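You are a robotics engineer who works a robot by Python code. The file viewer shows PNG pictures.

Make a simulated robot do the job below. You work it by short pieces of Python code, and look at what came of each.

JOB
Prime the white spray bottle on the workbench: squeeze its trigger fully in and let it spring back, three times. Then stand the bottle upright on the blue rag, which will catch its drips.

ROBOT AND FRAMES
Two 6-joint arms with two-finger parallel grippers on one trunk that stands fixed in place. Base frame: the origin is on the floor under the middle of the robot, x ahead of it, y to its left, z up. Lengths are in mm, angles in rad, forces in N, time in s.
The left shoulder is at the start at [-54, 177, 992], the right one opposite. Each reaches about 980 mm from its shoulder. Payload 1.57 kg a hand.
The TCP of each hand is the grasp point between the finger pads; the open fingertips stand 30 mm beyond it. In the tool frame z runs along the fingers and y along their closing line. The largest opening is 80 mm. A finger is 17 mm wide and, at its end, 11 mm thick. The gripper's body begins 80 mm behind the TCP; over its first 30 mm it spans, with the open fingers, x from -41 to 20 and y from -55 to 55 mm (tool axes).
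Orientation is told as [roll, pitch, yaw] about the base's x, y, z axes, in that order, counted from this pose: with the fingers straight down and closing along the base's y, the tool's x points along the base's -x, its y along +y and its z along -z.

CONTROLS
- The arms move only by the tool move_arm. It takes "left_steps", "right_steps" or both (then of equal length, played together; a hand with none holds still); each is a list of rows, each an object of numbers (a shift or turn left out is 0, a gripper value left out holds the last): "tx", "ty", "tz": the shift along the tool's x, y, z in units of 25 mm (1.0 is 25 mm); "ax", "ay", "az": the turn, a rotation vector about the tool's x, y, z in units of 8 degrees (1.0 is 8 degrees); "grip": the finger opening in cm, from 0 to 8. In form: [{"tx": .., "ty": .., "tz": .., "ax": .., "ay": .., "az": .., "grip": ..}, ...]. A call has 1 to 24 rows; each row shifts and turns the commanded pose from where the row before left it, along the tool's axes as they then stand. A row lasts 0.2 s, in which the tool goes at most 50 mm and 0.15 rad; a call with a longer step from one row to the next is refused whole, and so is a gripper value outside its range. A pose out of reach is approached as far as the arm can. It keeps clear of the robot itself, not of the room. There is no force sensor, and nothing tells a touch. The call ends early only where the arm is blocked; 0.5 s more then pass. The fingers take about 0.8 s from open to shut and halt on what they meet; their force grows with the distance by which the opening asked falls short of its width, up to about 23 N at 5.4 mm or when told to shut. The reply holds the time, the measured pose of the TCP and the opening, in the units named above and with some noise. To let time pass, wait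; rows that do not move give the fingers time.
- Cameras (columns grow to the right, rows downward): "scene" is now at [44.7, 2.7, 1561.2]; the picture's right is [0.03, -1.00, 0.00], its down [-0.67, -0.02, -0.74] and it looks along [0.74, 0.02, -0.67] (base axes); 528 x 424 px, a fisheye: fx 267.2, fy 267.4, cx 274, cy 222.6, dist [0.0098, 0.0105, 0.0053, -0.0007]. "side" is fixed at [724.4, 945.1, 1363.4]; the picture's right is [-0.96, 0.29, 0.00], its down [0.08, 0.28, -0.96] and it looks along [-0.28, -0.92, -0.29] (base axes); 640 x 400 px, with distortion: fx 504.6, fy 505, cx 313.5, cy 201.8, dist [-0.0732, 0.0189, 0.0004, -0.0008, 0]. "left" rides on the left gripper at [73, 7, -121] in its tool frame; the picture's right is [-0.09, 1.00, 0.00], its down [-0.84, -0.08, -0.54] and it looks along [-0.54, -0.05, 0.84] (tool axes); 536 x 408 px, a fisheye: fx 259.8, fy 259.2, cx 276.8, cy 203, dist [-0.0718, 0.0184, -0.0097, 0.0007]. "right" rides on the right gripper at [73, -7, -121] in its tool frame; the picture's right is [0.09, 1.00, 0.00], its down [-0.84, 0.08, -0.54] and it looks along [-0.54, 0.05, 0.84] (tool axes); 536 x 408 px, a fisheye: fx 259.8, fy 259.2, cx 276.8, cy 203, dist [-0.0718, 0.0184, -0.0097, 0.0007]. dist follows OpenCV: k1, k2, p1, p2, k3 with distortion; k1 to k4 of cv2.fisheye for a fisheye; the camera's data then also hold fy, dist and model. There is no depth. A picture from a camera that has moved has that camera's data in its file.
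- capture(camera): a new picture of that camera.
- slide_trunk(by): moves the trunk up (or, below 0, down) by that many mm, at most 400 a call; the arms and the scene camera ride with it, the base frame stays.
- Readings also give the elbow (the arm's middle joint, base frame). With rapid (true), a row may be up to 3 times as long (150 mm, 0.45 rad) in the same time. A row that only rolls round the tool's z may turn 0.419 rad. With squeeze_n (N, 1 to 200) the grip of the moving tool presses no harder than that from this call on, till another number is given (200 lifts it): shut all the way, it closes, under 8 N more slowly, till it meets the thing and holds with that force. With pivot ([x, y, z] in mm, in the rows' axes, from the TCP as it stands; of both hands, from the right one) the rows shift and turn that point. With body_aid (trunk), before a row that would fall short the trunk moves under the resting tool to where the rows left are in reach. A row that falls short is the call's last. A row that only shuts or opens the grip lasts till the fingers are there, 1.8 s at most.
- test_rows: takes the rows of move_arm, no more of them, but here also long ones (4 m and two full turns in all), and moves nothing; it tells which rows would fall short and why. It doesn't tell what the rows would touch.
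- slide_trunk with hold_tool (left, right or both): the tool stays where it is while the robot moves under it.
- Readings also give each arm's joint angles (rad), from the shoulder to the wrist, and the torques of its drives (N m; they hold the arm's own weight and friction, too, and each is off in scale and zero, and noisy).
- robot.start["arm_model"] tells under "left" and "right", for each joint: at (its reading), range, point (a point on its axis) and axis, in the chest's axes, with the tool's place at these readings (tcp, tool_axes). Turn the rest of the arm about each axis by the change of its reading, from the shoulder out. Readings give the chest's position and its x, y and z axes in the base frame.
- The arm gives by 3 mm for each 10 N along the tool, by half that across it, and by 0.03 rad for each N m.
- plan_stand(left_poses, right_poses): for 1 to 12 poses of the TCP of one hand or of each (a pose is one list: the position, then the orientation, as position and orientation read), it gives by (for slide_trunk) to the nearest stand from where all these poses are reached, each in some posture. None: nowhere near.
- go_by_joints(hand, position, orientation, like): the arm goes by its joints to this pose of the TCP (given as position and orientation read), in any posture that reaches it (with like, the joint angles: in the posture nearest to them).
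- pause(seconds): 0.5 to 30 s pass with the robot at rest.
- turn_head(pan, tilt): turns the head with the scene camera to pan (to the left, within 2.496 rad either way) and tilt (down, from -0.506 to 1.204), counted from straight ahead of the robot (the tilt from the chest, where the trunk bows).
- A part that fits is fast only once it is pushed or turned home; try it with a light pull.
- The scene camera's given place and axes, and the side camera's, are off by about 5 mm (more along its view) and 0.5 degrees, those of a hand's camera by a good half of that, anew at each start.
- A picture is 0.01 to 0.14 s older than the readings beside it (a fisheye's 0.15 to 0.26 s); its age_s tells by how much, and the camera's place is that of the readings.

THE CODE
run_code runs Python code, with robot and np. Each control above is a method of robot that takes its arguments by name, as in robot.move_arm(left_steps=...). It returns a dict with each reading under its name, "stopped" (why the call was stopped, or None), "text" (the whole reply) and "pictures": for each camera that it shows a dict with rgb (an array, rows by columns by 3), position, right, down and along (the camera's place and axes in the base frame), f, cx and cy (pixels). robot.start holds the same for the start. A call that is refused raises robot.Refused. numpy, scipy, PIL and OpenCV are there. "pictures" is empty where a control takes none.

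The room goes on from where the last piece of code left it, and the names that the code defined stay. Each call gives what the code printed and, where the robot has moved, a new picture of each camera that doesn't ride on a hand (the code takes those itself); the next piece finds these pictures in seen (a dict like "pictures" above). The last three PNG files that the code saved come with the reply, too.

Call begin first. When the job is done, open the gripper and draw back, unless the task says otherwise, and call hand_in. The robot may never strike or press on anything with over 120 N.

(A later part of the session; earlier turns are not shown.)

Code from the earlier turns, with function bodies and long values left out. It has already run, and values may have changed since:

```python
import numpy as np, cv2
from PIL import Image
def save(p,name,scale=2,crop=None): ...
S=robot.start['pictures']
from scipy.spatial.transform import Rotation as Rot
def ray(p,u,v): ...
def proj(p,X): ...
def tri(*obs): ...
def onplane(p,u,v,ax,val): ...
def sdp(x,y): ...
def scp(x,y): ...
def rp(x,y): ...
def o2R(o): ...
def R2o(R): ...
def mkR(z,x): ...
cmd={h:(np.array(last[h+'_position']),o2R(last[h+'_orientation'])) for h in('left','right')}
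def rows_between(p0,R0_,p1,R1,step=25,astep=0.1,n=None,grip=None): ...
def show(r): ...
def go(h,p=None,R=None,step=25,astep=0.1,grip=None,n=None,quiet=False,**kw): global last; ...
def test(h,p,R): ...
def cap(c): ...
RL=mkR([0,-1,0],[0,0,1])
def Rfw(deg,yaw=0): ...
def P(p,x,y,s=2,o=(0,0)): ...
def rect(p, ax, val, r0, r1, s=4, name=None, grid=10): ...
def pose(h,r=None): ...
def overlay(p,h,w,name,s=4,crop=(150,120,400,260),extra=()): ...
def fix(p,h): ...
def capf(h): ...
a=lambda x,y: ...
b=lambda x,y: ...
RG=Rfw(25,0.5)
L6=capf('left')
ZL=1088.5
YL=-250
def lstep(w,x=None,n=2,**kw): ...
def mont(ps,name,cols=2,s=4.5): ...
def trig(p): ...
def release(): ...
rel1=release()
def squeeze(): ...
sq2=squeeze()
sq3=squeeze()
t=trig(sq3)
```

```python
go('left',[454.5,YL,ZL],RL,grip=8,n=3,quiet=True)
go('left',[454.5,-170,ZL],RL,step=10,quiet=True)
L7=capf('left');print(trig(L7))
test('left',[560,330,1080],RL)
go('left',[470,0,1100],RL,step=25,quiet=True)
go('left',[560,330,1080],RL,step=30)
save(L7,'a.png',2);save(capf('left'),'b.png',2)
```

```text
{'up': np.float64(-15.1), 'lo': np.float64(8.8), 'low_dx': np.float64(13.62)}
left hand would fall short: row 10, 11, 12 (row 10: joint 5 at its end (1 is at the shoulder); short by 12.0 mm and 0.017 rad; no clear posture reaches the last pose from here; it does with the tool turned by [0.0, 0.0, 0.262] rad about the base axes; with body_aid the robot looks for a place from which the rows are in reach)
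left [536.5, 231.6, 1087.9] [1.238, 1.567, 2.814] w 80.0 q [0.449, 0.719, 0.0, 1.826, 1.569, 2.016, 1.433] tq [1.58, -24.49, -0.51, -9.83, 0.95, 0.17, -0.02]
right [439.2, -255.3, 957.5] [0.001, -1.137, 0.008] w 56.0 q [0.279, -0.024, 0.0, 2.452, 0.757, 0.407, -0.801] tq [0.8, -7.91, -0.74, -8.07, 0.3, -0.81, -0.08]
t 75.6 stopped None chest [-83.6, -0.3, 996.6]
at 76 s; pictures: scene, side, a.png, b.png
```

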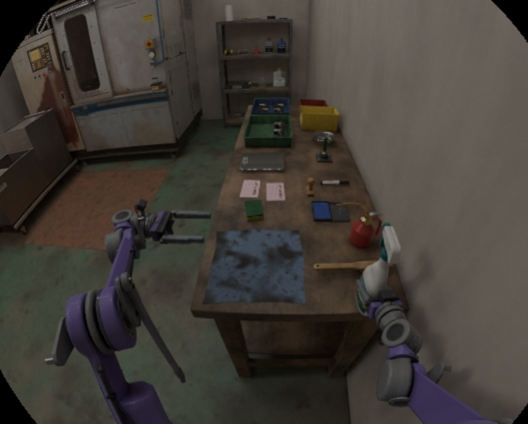

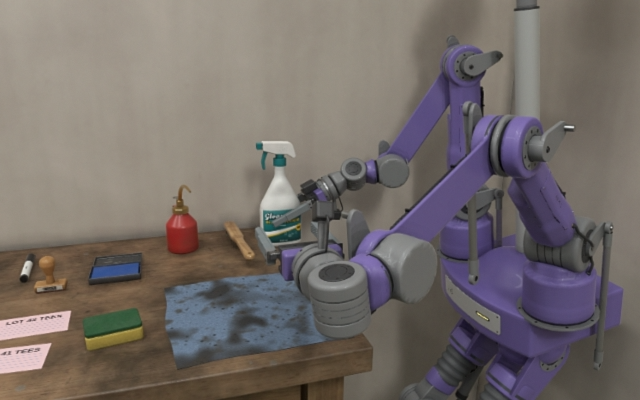

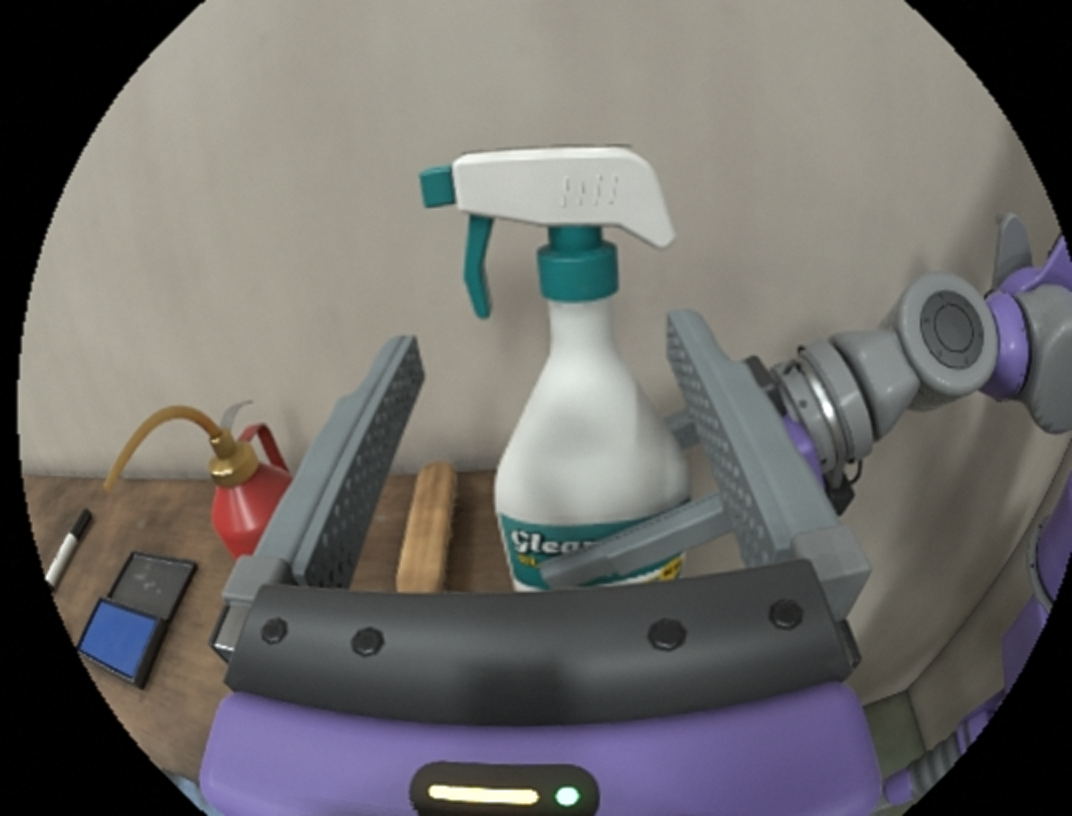

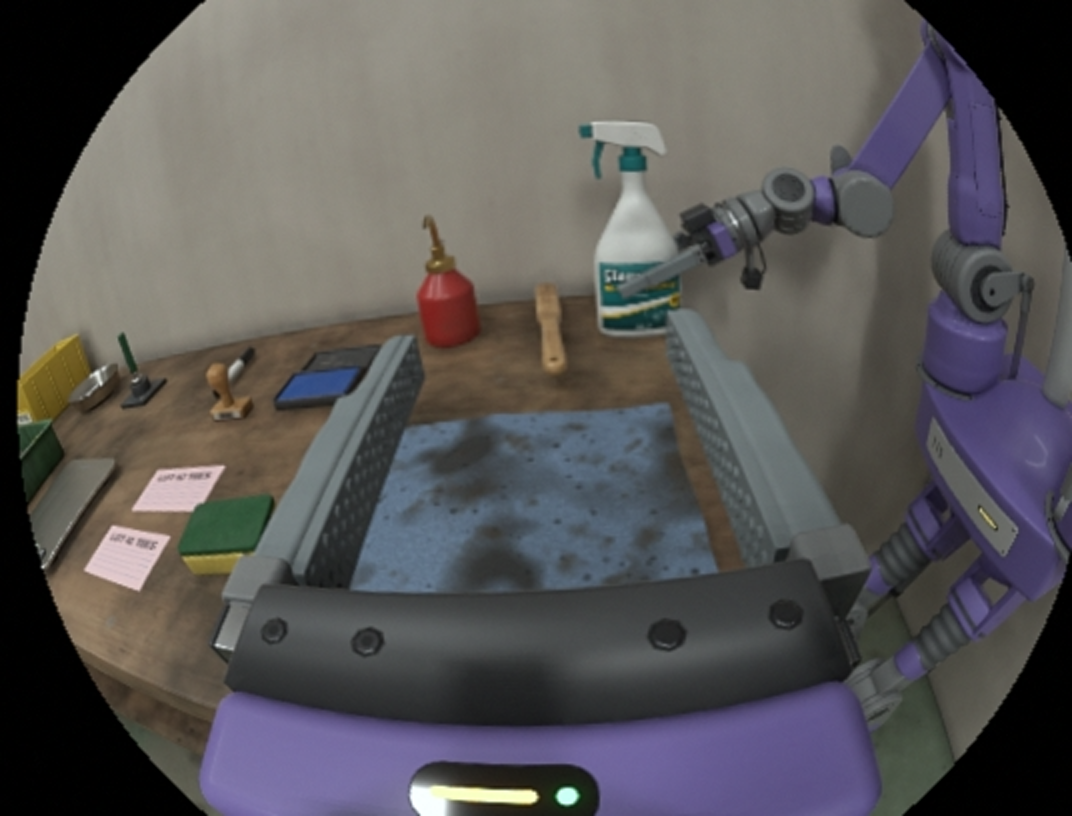

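```python
cmd['left']=pose('left')
RL2=Rot.from_euler('z',30,degrees=True).as_matrix()@RL
test('left',[440,310,1030],RL2)
go('left',[440,310,1030],RL2,step=25,astep=0.08)
Rb=capf('right')
go('right',[439,-256.8,1003],RG,step=6)
last=robot.pause(seconds=0.7);show(last)
Ra=capf('right')
Image.fromarray(np.hstack([Rb['rgb'],Ra['rgb']])).save('a.png')
save(capf('left'),'b.png',2)
test('right',[445,-20,1003],Rfw(25,8))
test('right',[570,65,1003],Rfw(25,12))
```

```text
every row is in reach
left [438.3, 307.7, 1028.6] [-2.556, 1.564, -0.459] w 80.0 q [0.712, 0.48, 0.0, 2.32, 1.649, 1.761, 1.459] tq [0.91, -18.03, -0.26, -7.29, 1.01, 0.03, -0.03]
right [439.4, -255.3, 957.5] [0.003, -1.137, 0.007] w 56.0 q [0.278, -0.023, 0.0, 2.452, 0.756, 0.407, -0.799] tq [1.46, -8.76, -0.83, -8.02, 0.28, -0.8, -0.14]
t 77.6 stopped None chest [-83.6, -0.5, 996.6]
left [438.5, 307.7, 1028.5] [-2.573, 1.563, -0.475] w 80.0 q [0.712, 0.482, 0.0, 2.32, 1.649, 1.761, 1.459] tq [1.63, -18.88, -0.1, -7.13, 0.9, 0.01, -0.07]
right [440.8, -255.1, 1004.9] [0.003, -1.135, 0.007] w 56.0 q [0.288, -0.187, 0.0, 2.22, 0.77, 0.415, -0.815] tq [1.75, -6.22, -0.76, -10.88, 0.71, -1.87, -0.09]
t 79.5 stopped None chest [-83.4, -0.5, 996.6]
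left [438.6, 307.7, 1028.4] [-2.554, 1.564, -0.459] w 80.0 q [0.712, 0.482, 0.0, 2.32, 1.649, 1.761, 1.459] tq [1.3, -19.04, -0.17, -7.8, 0.95, 0.06, -0.07]
right [441.0, -255.2, 1004.6] [0.003, -1.137, 0.007] w 56.0 q [0.288, -0.187, 0.0, 2.224, 0.771, 0.414, -0.817] tq [1.59, -6.67, -0.85, -11.09, 0.65, -1.76, -0.05]
t 80.2 stopped None chest [-83.3, -0.6, 996.6]
every row is in reach
every row is in reach
at 80 s; pictures: scene, side, a.png, b.png
```

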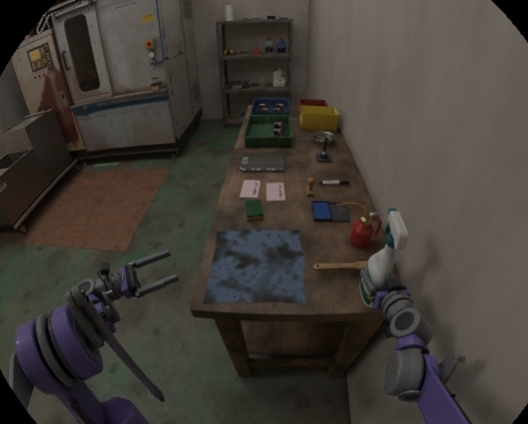

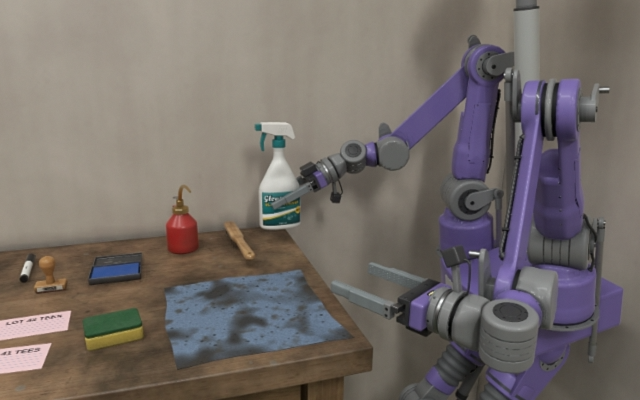

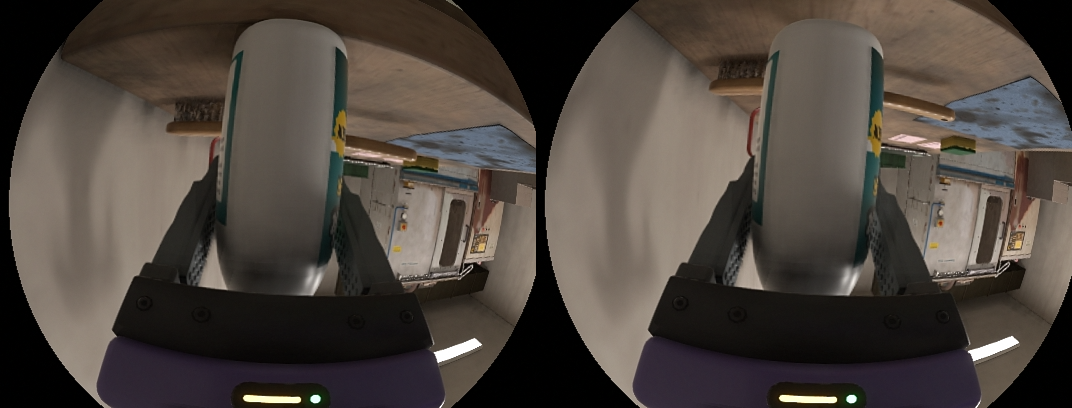

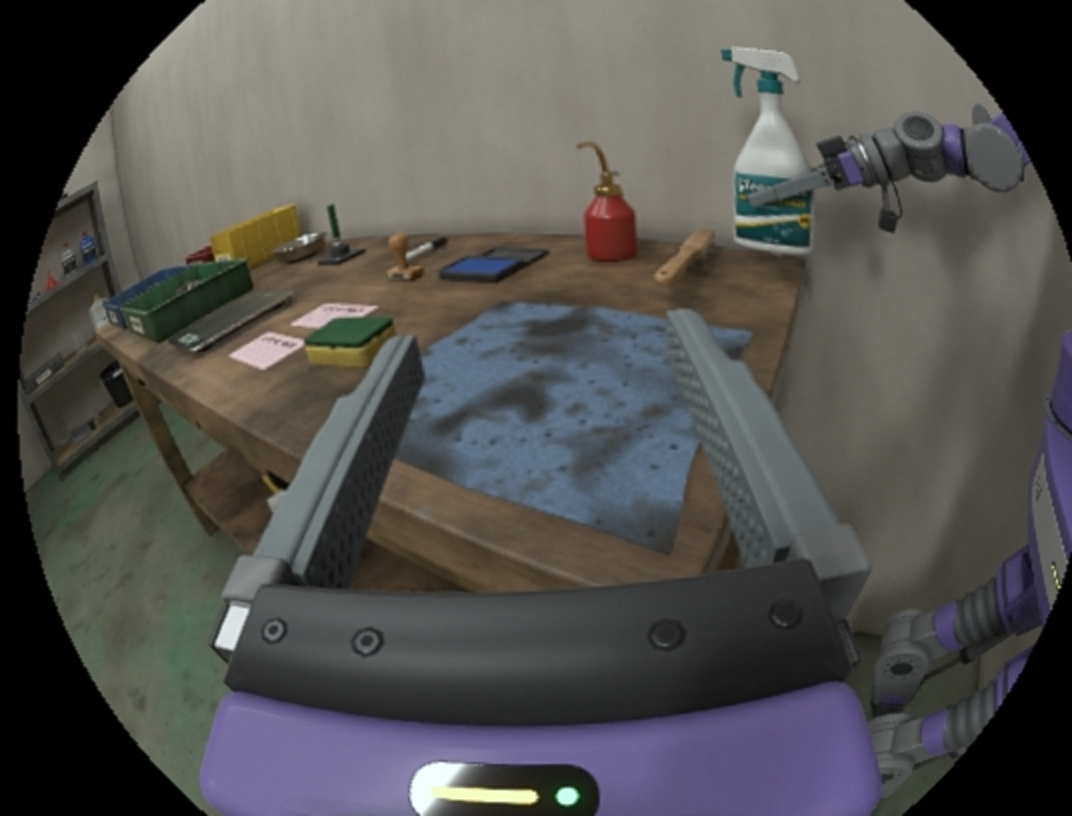

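```python
go('right',[440,-10,1003],Rfw(25,8),step=12)
print(last['text'][:200])
go('right',[575,68,1000],Rfw(25,12),step=12)
last=robot.pause(seconds=0.7);show(last)
save(capf('right'),'a.png',2);save(capf('left'),'b.png',2)
```

```text
left [438.5, 307.9, 1028.3] [-2.589, 1.565, -0.494] w 80.0 q [0.712, 0.482, 0.0, 2.32, 1.649, 1.761, 1.459] tq [1.68, -18.67, -0.22, -7.37, 0.98, 0.13, 0.02]
right [440.2, -9.5, 1003.0] [-0.003, -1.134, 0.141] w 56.0 q [-0.468, -0.108, 0.0, 2.241, -0.833, 0.447, 0.862] tq [1.23, -8.2, -0.72, -10.87, -0.82, -1.76, -0.1]
t 84.8 stopped None chest [-83.4, -0.3, 996.6]
t: 84.8
left_position: [438.5, 307.9, 1028.3]
left_orientation: [-2.589, 1.565, -0.494]
left_width: 80.0
left_joint angles: [0.712, 0.482, 0.0, 2.32, 1.649, 1.761, 1.459]
left_joint torques: [1.68, -1
left [438.6, 307.9, 1028.3] [-2.591, 1.565, -0.496] w 80.0 q [0.712, 0.482, 0.0, 2.32, 1.649, 1.761, 1.459] tq [1.46, -18.54, -0.67, -6.94, 1.0, 0.08, -0.08]
right [576.1, 67.4, 999.9] [0.003, -1.131, 0.203] w 56.0 q [-0.454, 0.279, 0.0, 2.131, -0.693, 0.393, 0.703] tq [0.16, -16.88, -0.85, -11.88, -0.7, -2.04, -0.06]
t 88.0 stopped None chest [-83.3, -0.4, 996.6]
left [438.7, 308.0, 1028.2] [-2.611, 1.565, -0.514] w 80.0 q [0.712, 0.482, 0.0, 2.32, 1.649, 1.761, 1.459] tq [1.44, -18.42, -0.16, -7.76, 0.91, 0.13, -0.07]
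right [576.1, 67.7, 1000.3] [0.003, -1.131, 0.203] w 56.0 q [-0.456, 0.279, 0.0, 2.129, -0.695, 0.393, 0.703] tq [0.0, -16.78, -0.86, -12.1, -0.7, -1.98, -0.06]
t 88.7 stopped None chest [-83.2, -0.3, 996.6]
at 89 s; pictures: scene, side, a.png, b.png
```

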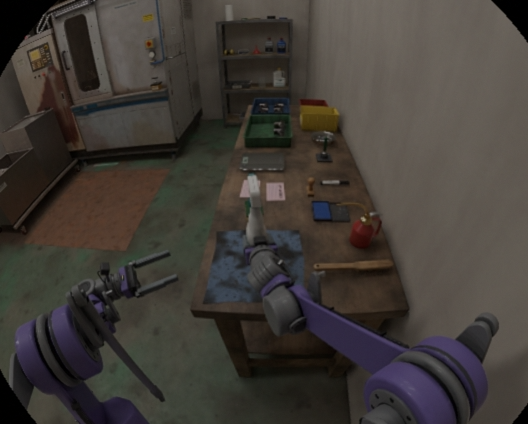

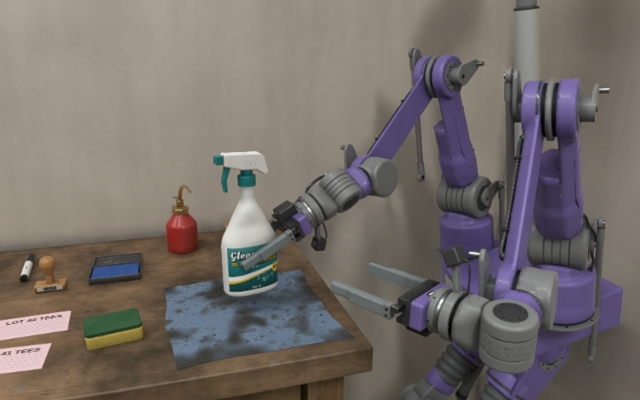

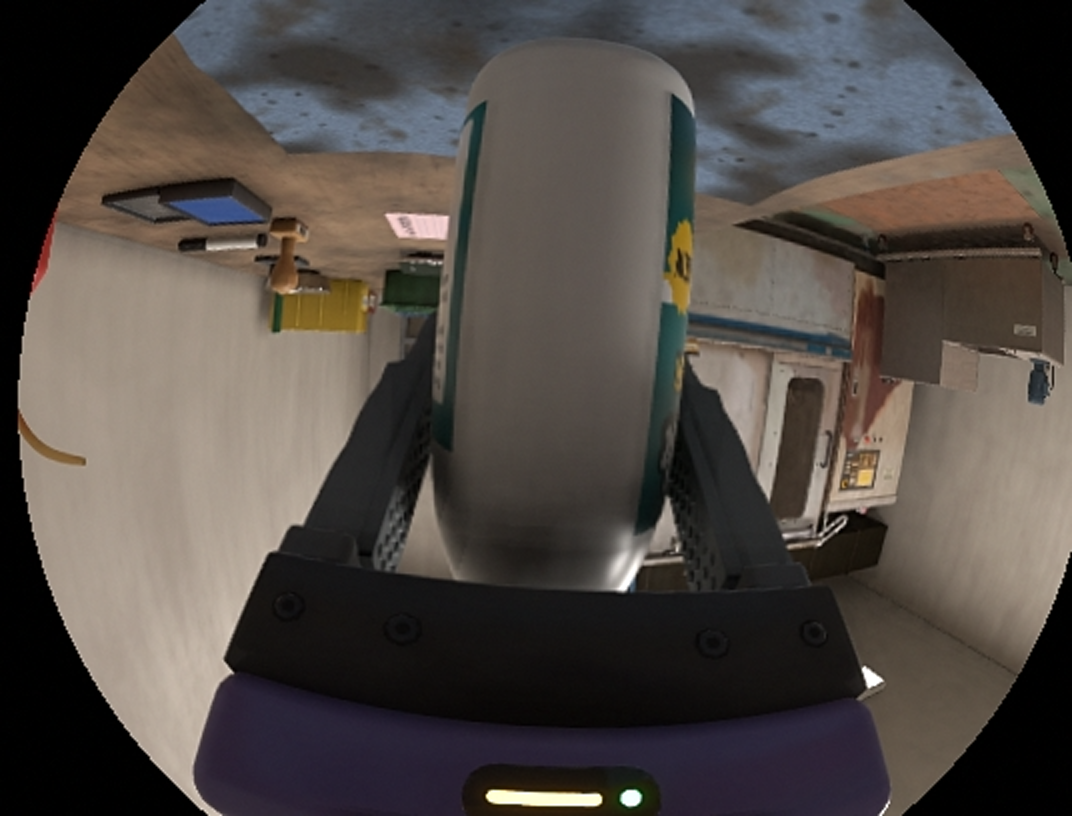

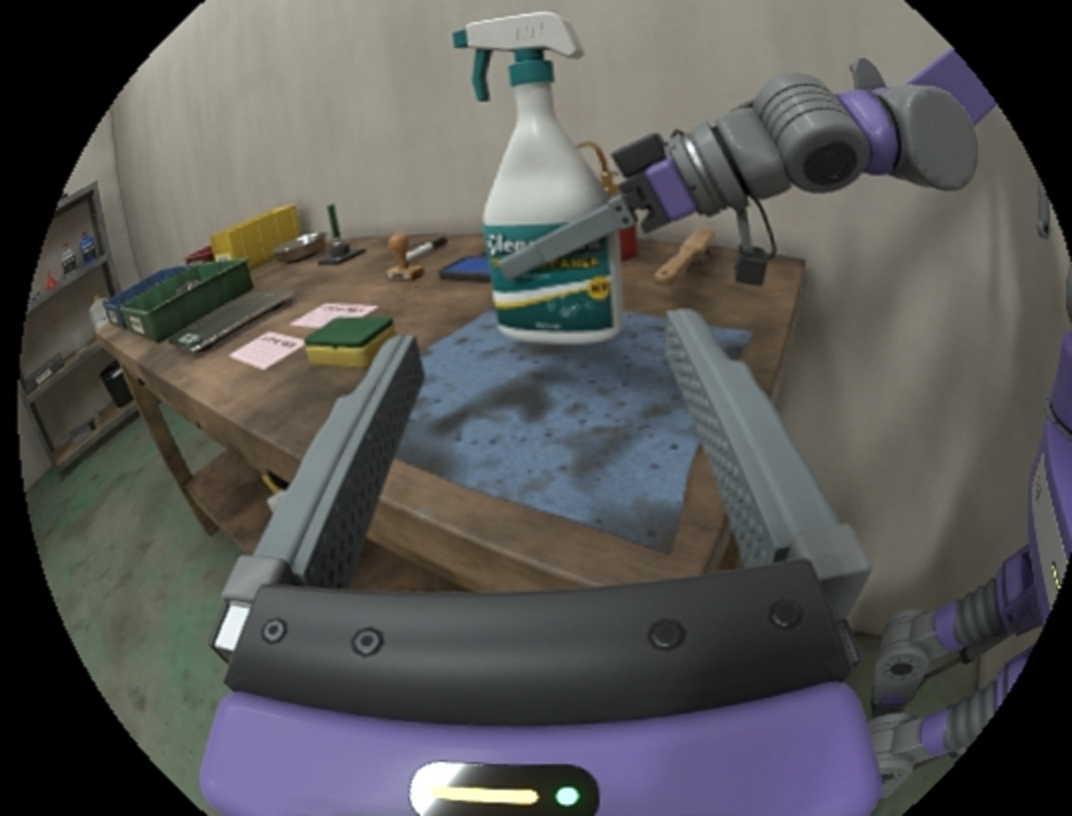

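```python
RP=Rfw(25,12)
go('right',[575,68,968],RP,step=6,quiet=True)
for z in (965,963,961.5,960,958.5,957,955.5):
    go('right',[575,68,z],RP,quiet=True)
    r=robot.pause(seconds=0.5);tq=r['right_joint torques']
    print(z,r['right_position'],r['right_orientation'],tq)
    if tq[5]>-1.0: break
last=r
save(capf('left'),'a.png',2);save(cap('side'),'b.png',4,(150,130,370,370))
```

```text
965 [577.1, 66.9, 964.0] [0.003, -1.131, 0.202] [-0.07, -17.28, -0.79, -11.08, -0.67, -2.0, -0.05]
963 [575.8, 67.6, 962.4] [0.003, -1.131, 0.203] [0.0, -17.31, -0.83, -11.09, -0.68, -1.99, -0.08]
961.5 [574.2, 67.2, 960.8] [0.003, -1.131, 0.202] [0.08, -17.38, -0.83, -11.12, -0.67, -2.0, -0.08]
960 [575.7, 67.2, 960.6] [0.003, -1.131, 0.202] [0.09, -17.34, -0.86, -11.08, -0.7, -2.0, -0.07]
958.5 [574.9, 66.7, 958.5] [0.003, -1.131, 0.203] [0.13, -17.03, -0.74, -10.57, -0.55, -1.7, -0.07]
957 [574.2, 67.3, 959.3] [0.002, -1.137, 0.206] [0.01, -16.48, -0.77, -8.97, -0.19, -0.63, -0.06]
at 96 s; pictures: scene, side, a.png, b.png
```

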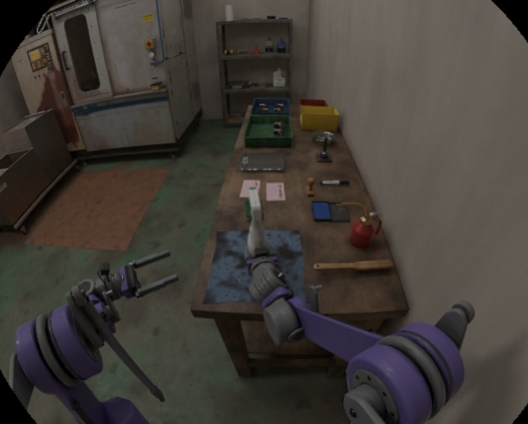

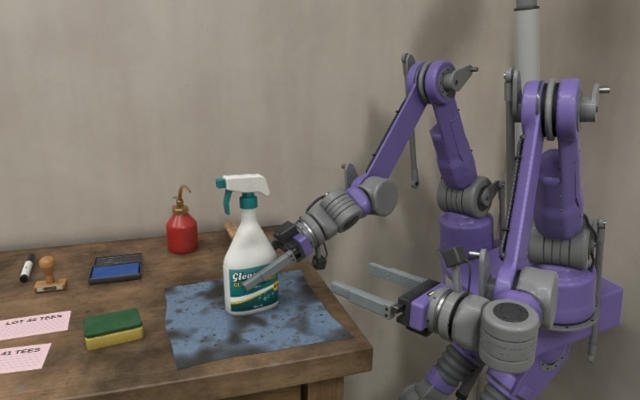

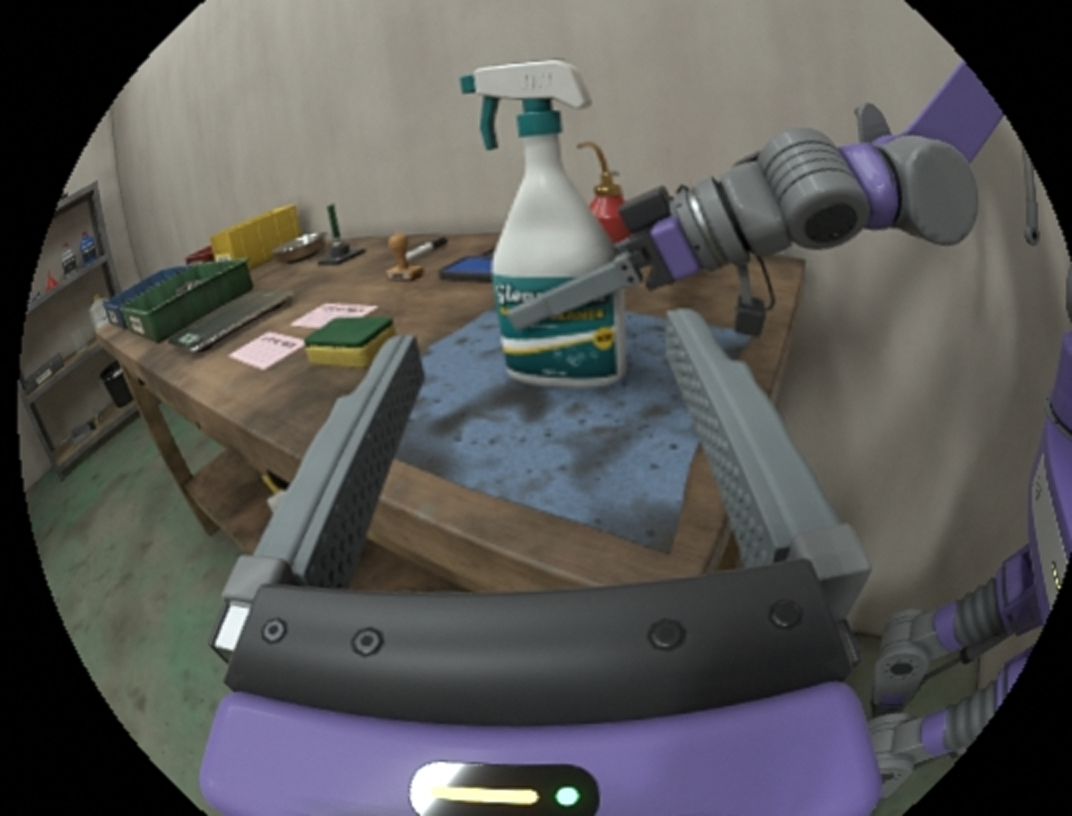

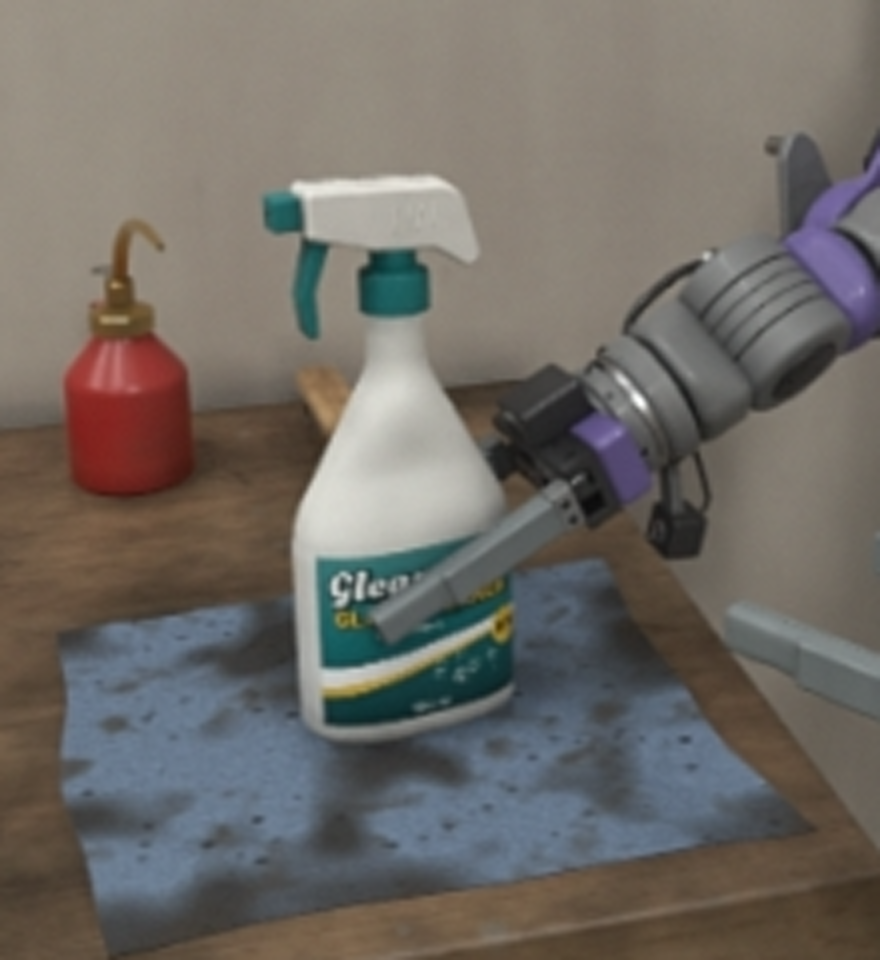

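```python
go('right',grip=6.0,n=3,quiet=True)
go('right',grip=8,n=4)
p0=cmd['right'][0]
go('right',p0-RP[:,2]*130,RP,step=10)
test('right',[360,-80,1100],Rfw(35,8))
save(capf('left'),'a.png',2);save(capf('right'),'b.png',2)
```

```text
left [438.2, 307.9, 1028.5] [-2.559, 1.565, -0.464] w 80.0 q [0.712, 0.482, 0.0, 2.32, 1.649, 1.761, 1.459] tq [1.2, -18.34, -0.07, -7.04, 1.04, 0.04, -0.14]
right [574.1, 67.3, 957.8] [0.002, -1.137, 0.206] w 79.9 q [-0.45, 0.368, 0.0, 2.262, -0.689, 0.387, 0.698] tq [0.37, -16.08, -0.76, -9.12, -0.28, -0.73, -0.08]
t 98.1 stopped None chest [-84.4, 0.7, 995.3]
left [438.2, 307.9, 1028.5] [-2.566, 1.564, -0.472] w 80.0 q [0.712, 0.482, 0.0, 2.32, 1.649, 1.761, 1.459] tq [1.2, -18.84, -0.46, -7.53, 0.92, 0.1, -0.05]
right [459.8, 45.0, 1012.7] [0.002, -1.137, 0.206] w 79.9 q [-0.541, -0.019, 0.0, 2.197, -0.838, 0.45, 0.86] tq [0.48, -9.43, -0.74, -9.21, -0.46, -0.66, -0.04]
t 101.2 stopped None chest [-84.4, 0.7, 995.2]
every row is in reach
at 101 s; pictures: scene, side, a.png, b.png
```

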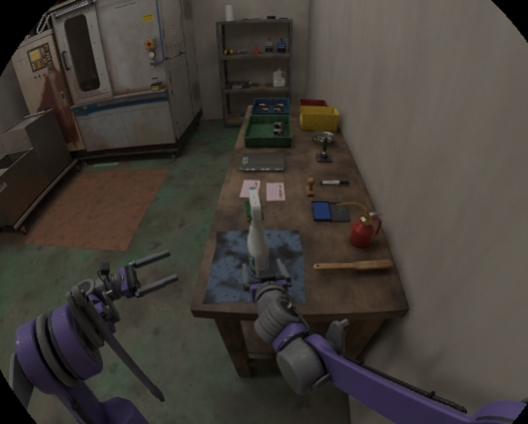

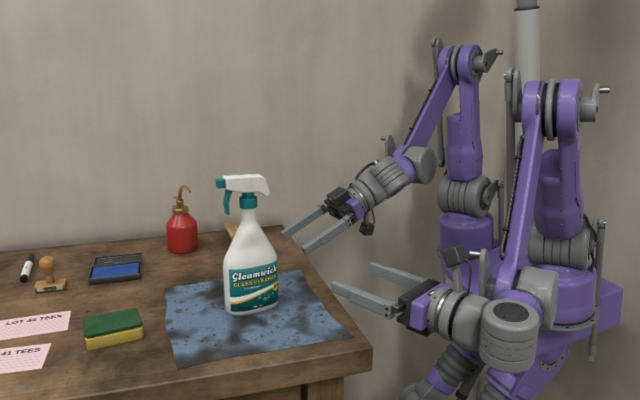

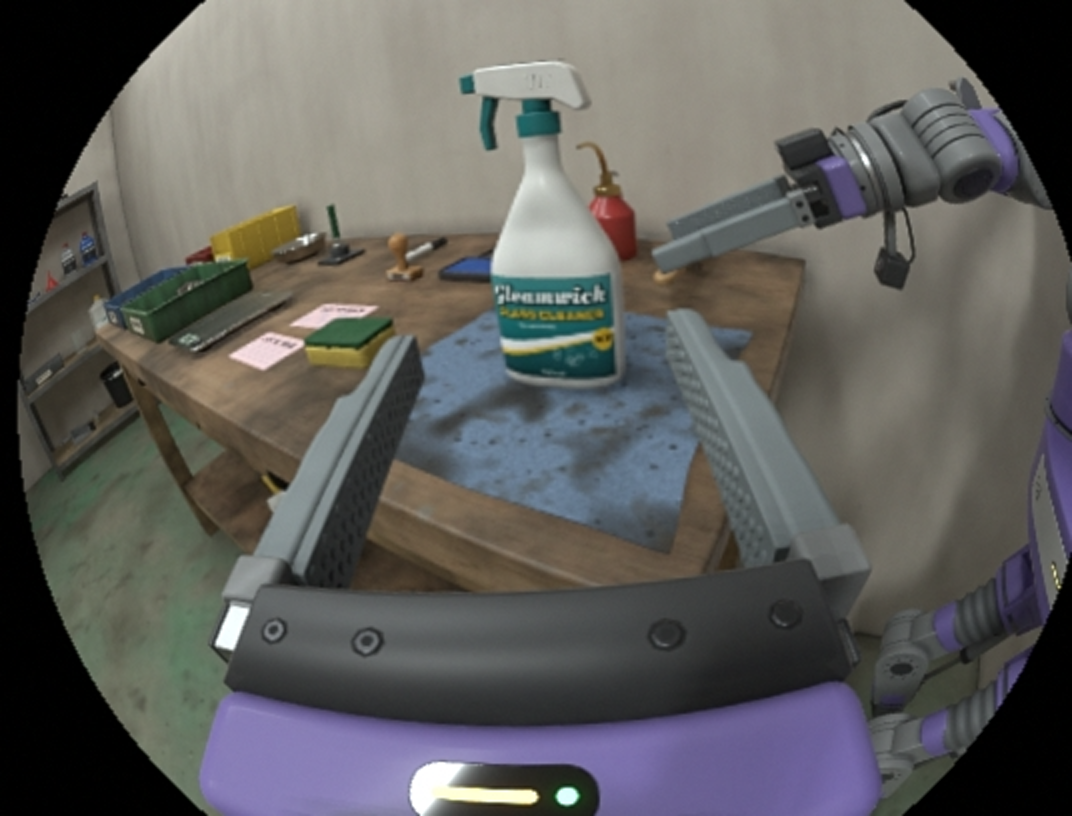

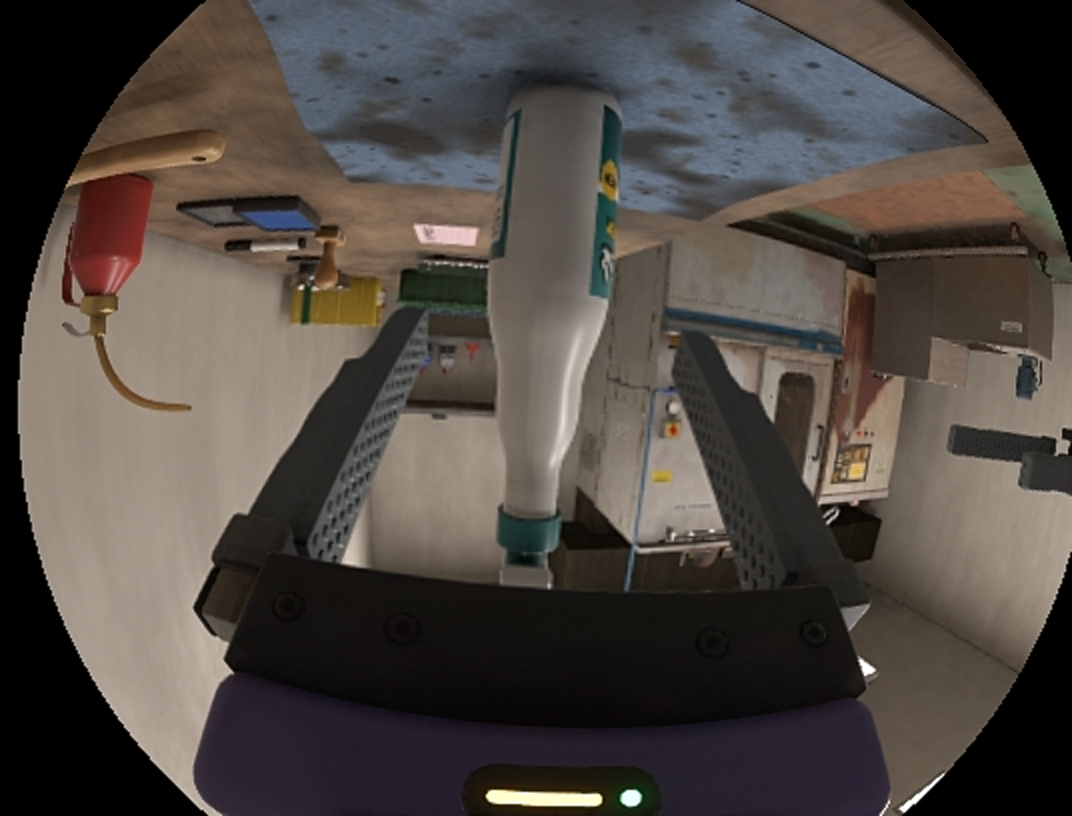

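```python
go('right',[370,-120,1110],Rfw(40,5),step=20,astep=0.06)
last=robot.pause(seconds=3)
e=cap('side')
Image.fromarray(cv2.resize(np.vstack([S['side']['rgb'][130:400,0:420],e['rgb'][130:400,0:420]]),None,fx=2,fy=2,interpolation=cv2.INTER_CUBIC)).save('a.png')
save(cap('scene'),'b.png',4,(180,140,430,330))
```

```text
left [438.1, 307.9, 1028.5] [-2.562, 1.563, -0.465] w 80.0 q [0.712, 0.482, 0.0, 2.32, 1.649, 1.761, 1.459] tq [1.4, -19.29, -0.13, -7.06, 0.93, 0.0, -0.04]
right [368.8, -116.0, 1108.6] [-0.004, -0.871, 0.084] w 79.9 q [-0.211, -0.611, 0.0, 1.538, -0.216, 0.572, 0.239] tq [1.51, -2.08, -0.78, -11.58, -0.18, -0.88, -0.08]
t 103.9 stopped None chest [-84.5, 0.7, 995.2]
at 107 s; pictures: scene, side, a.png, b.png
```

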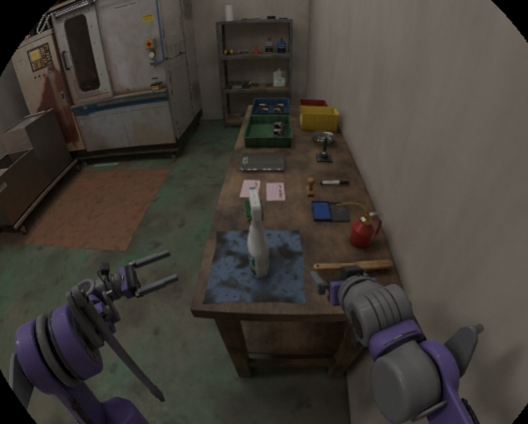

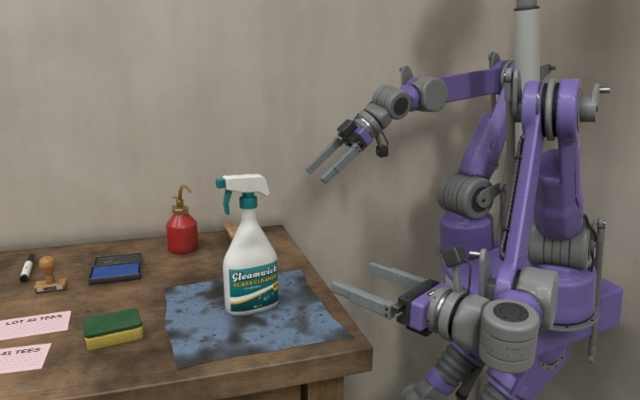

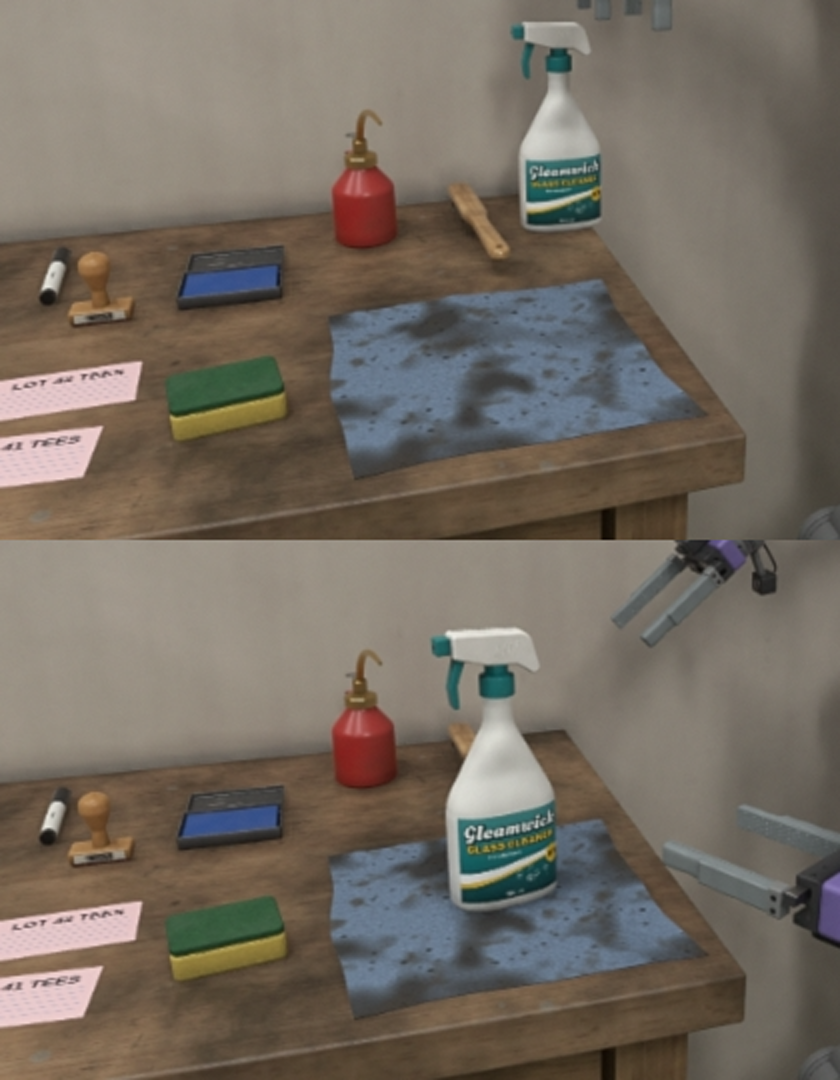

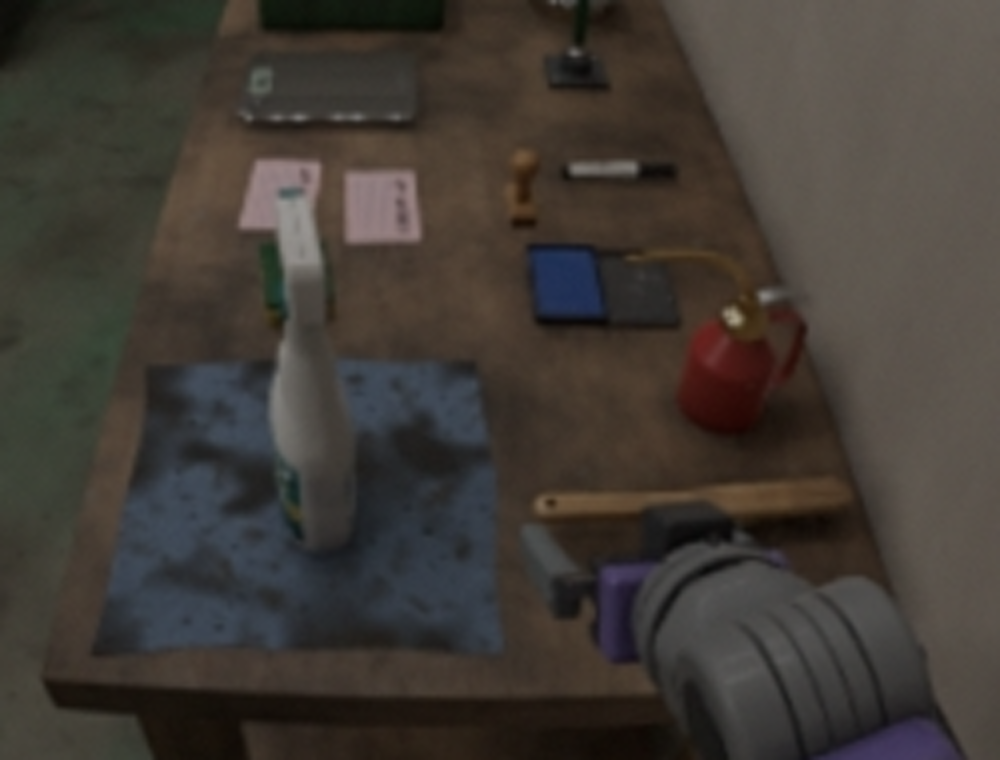

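Request:
hand_in()

```text
Handed in.
```

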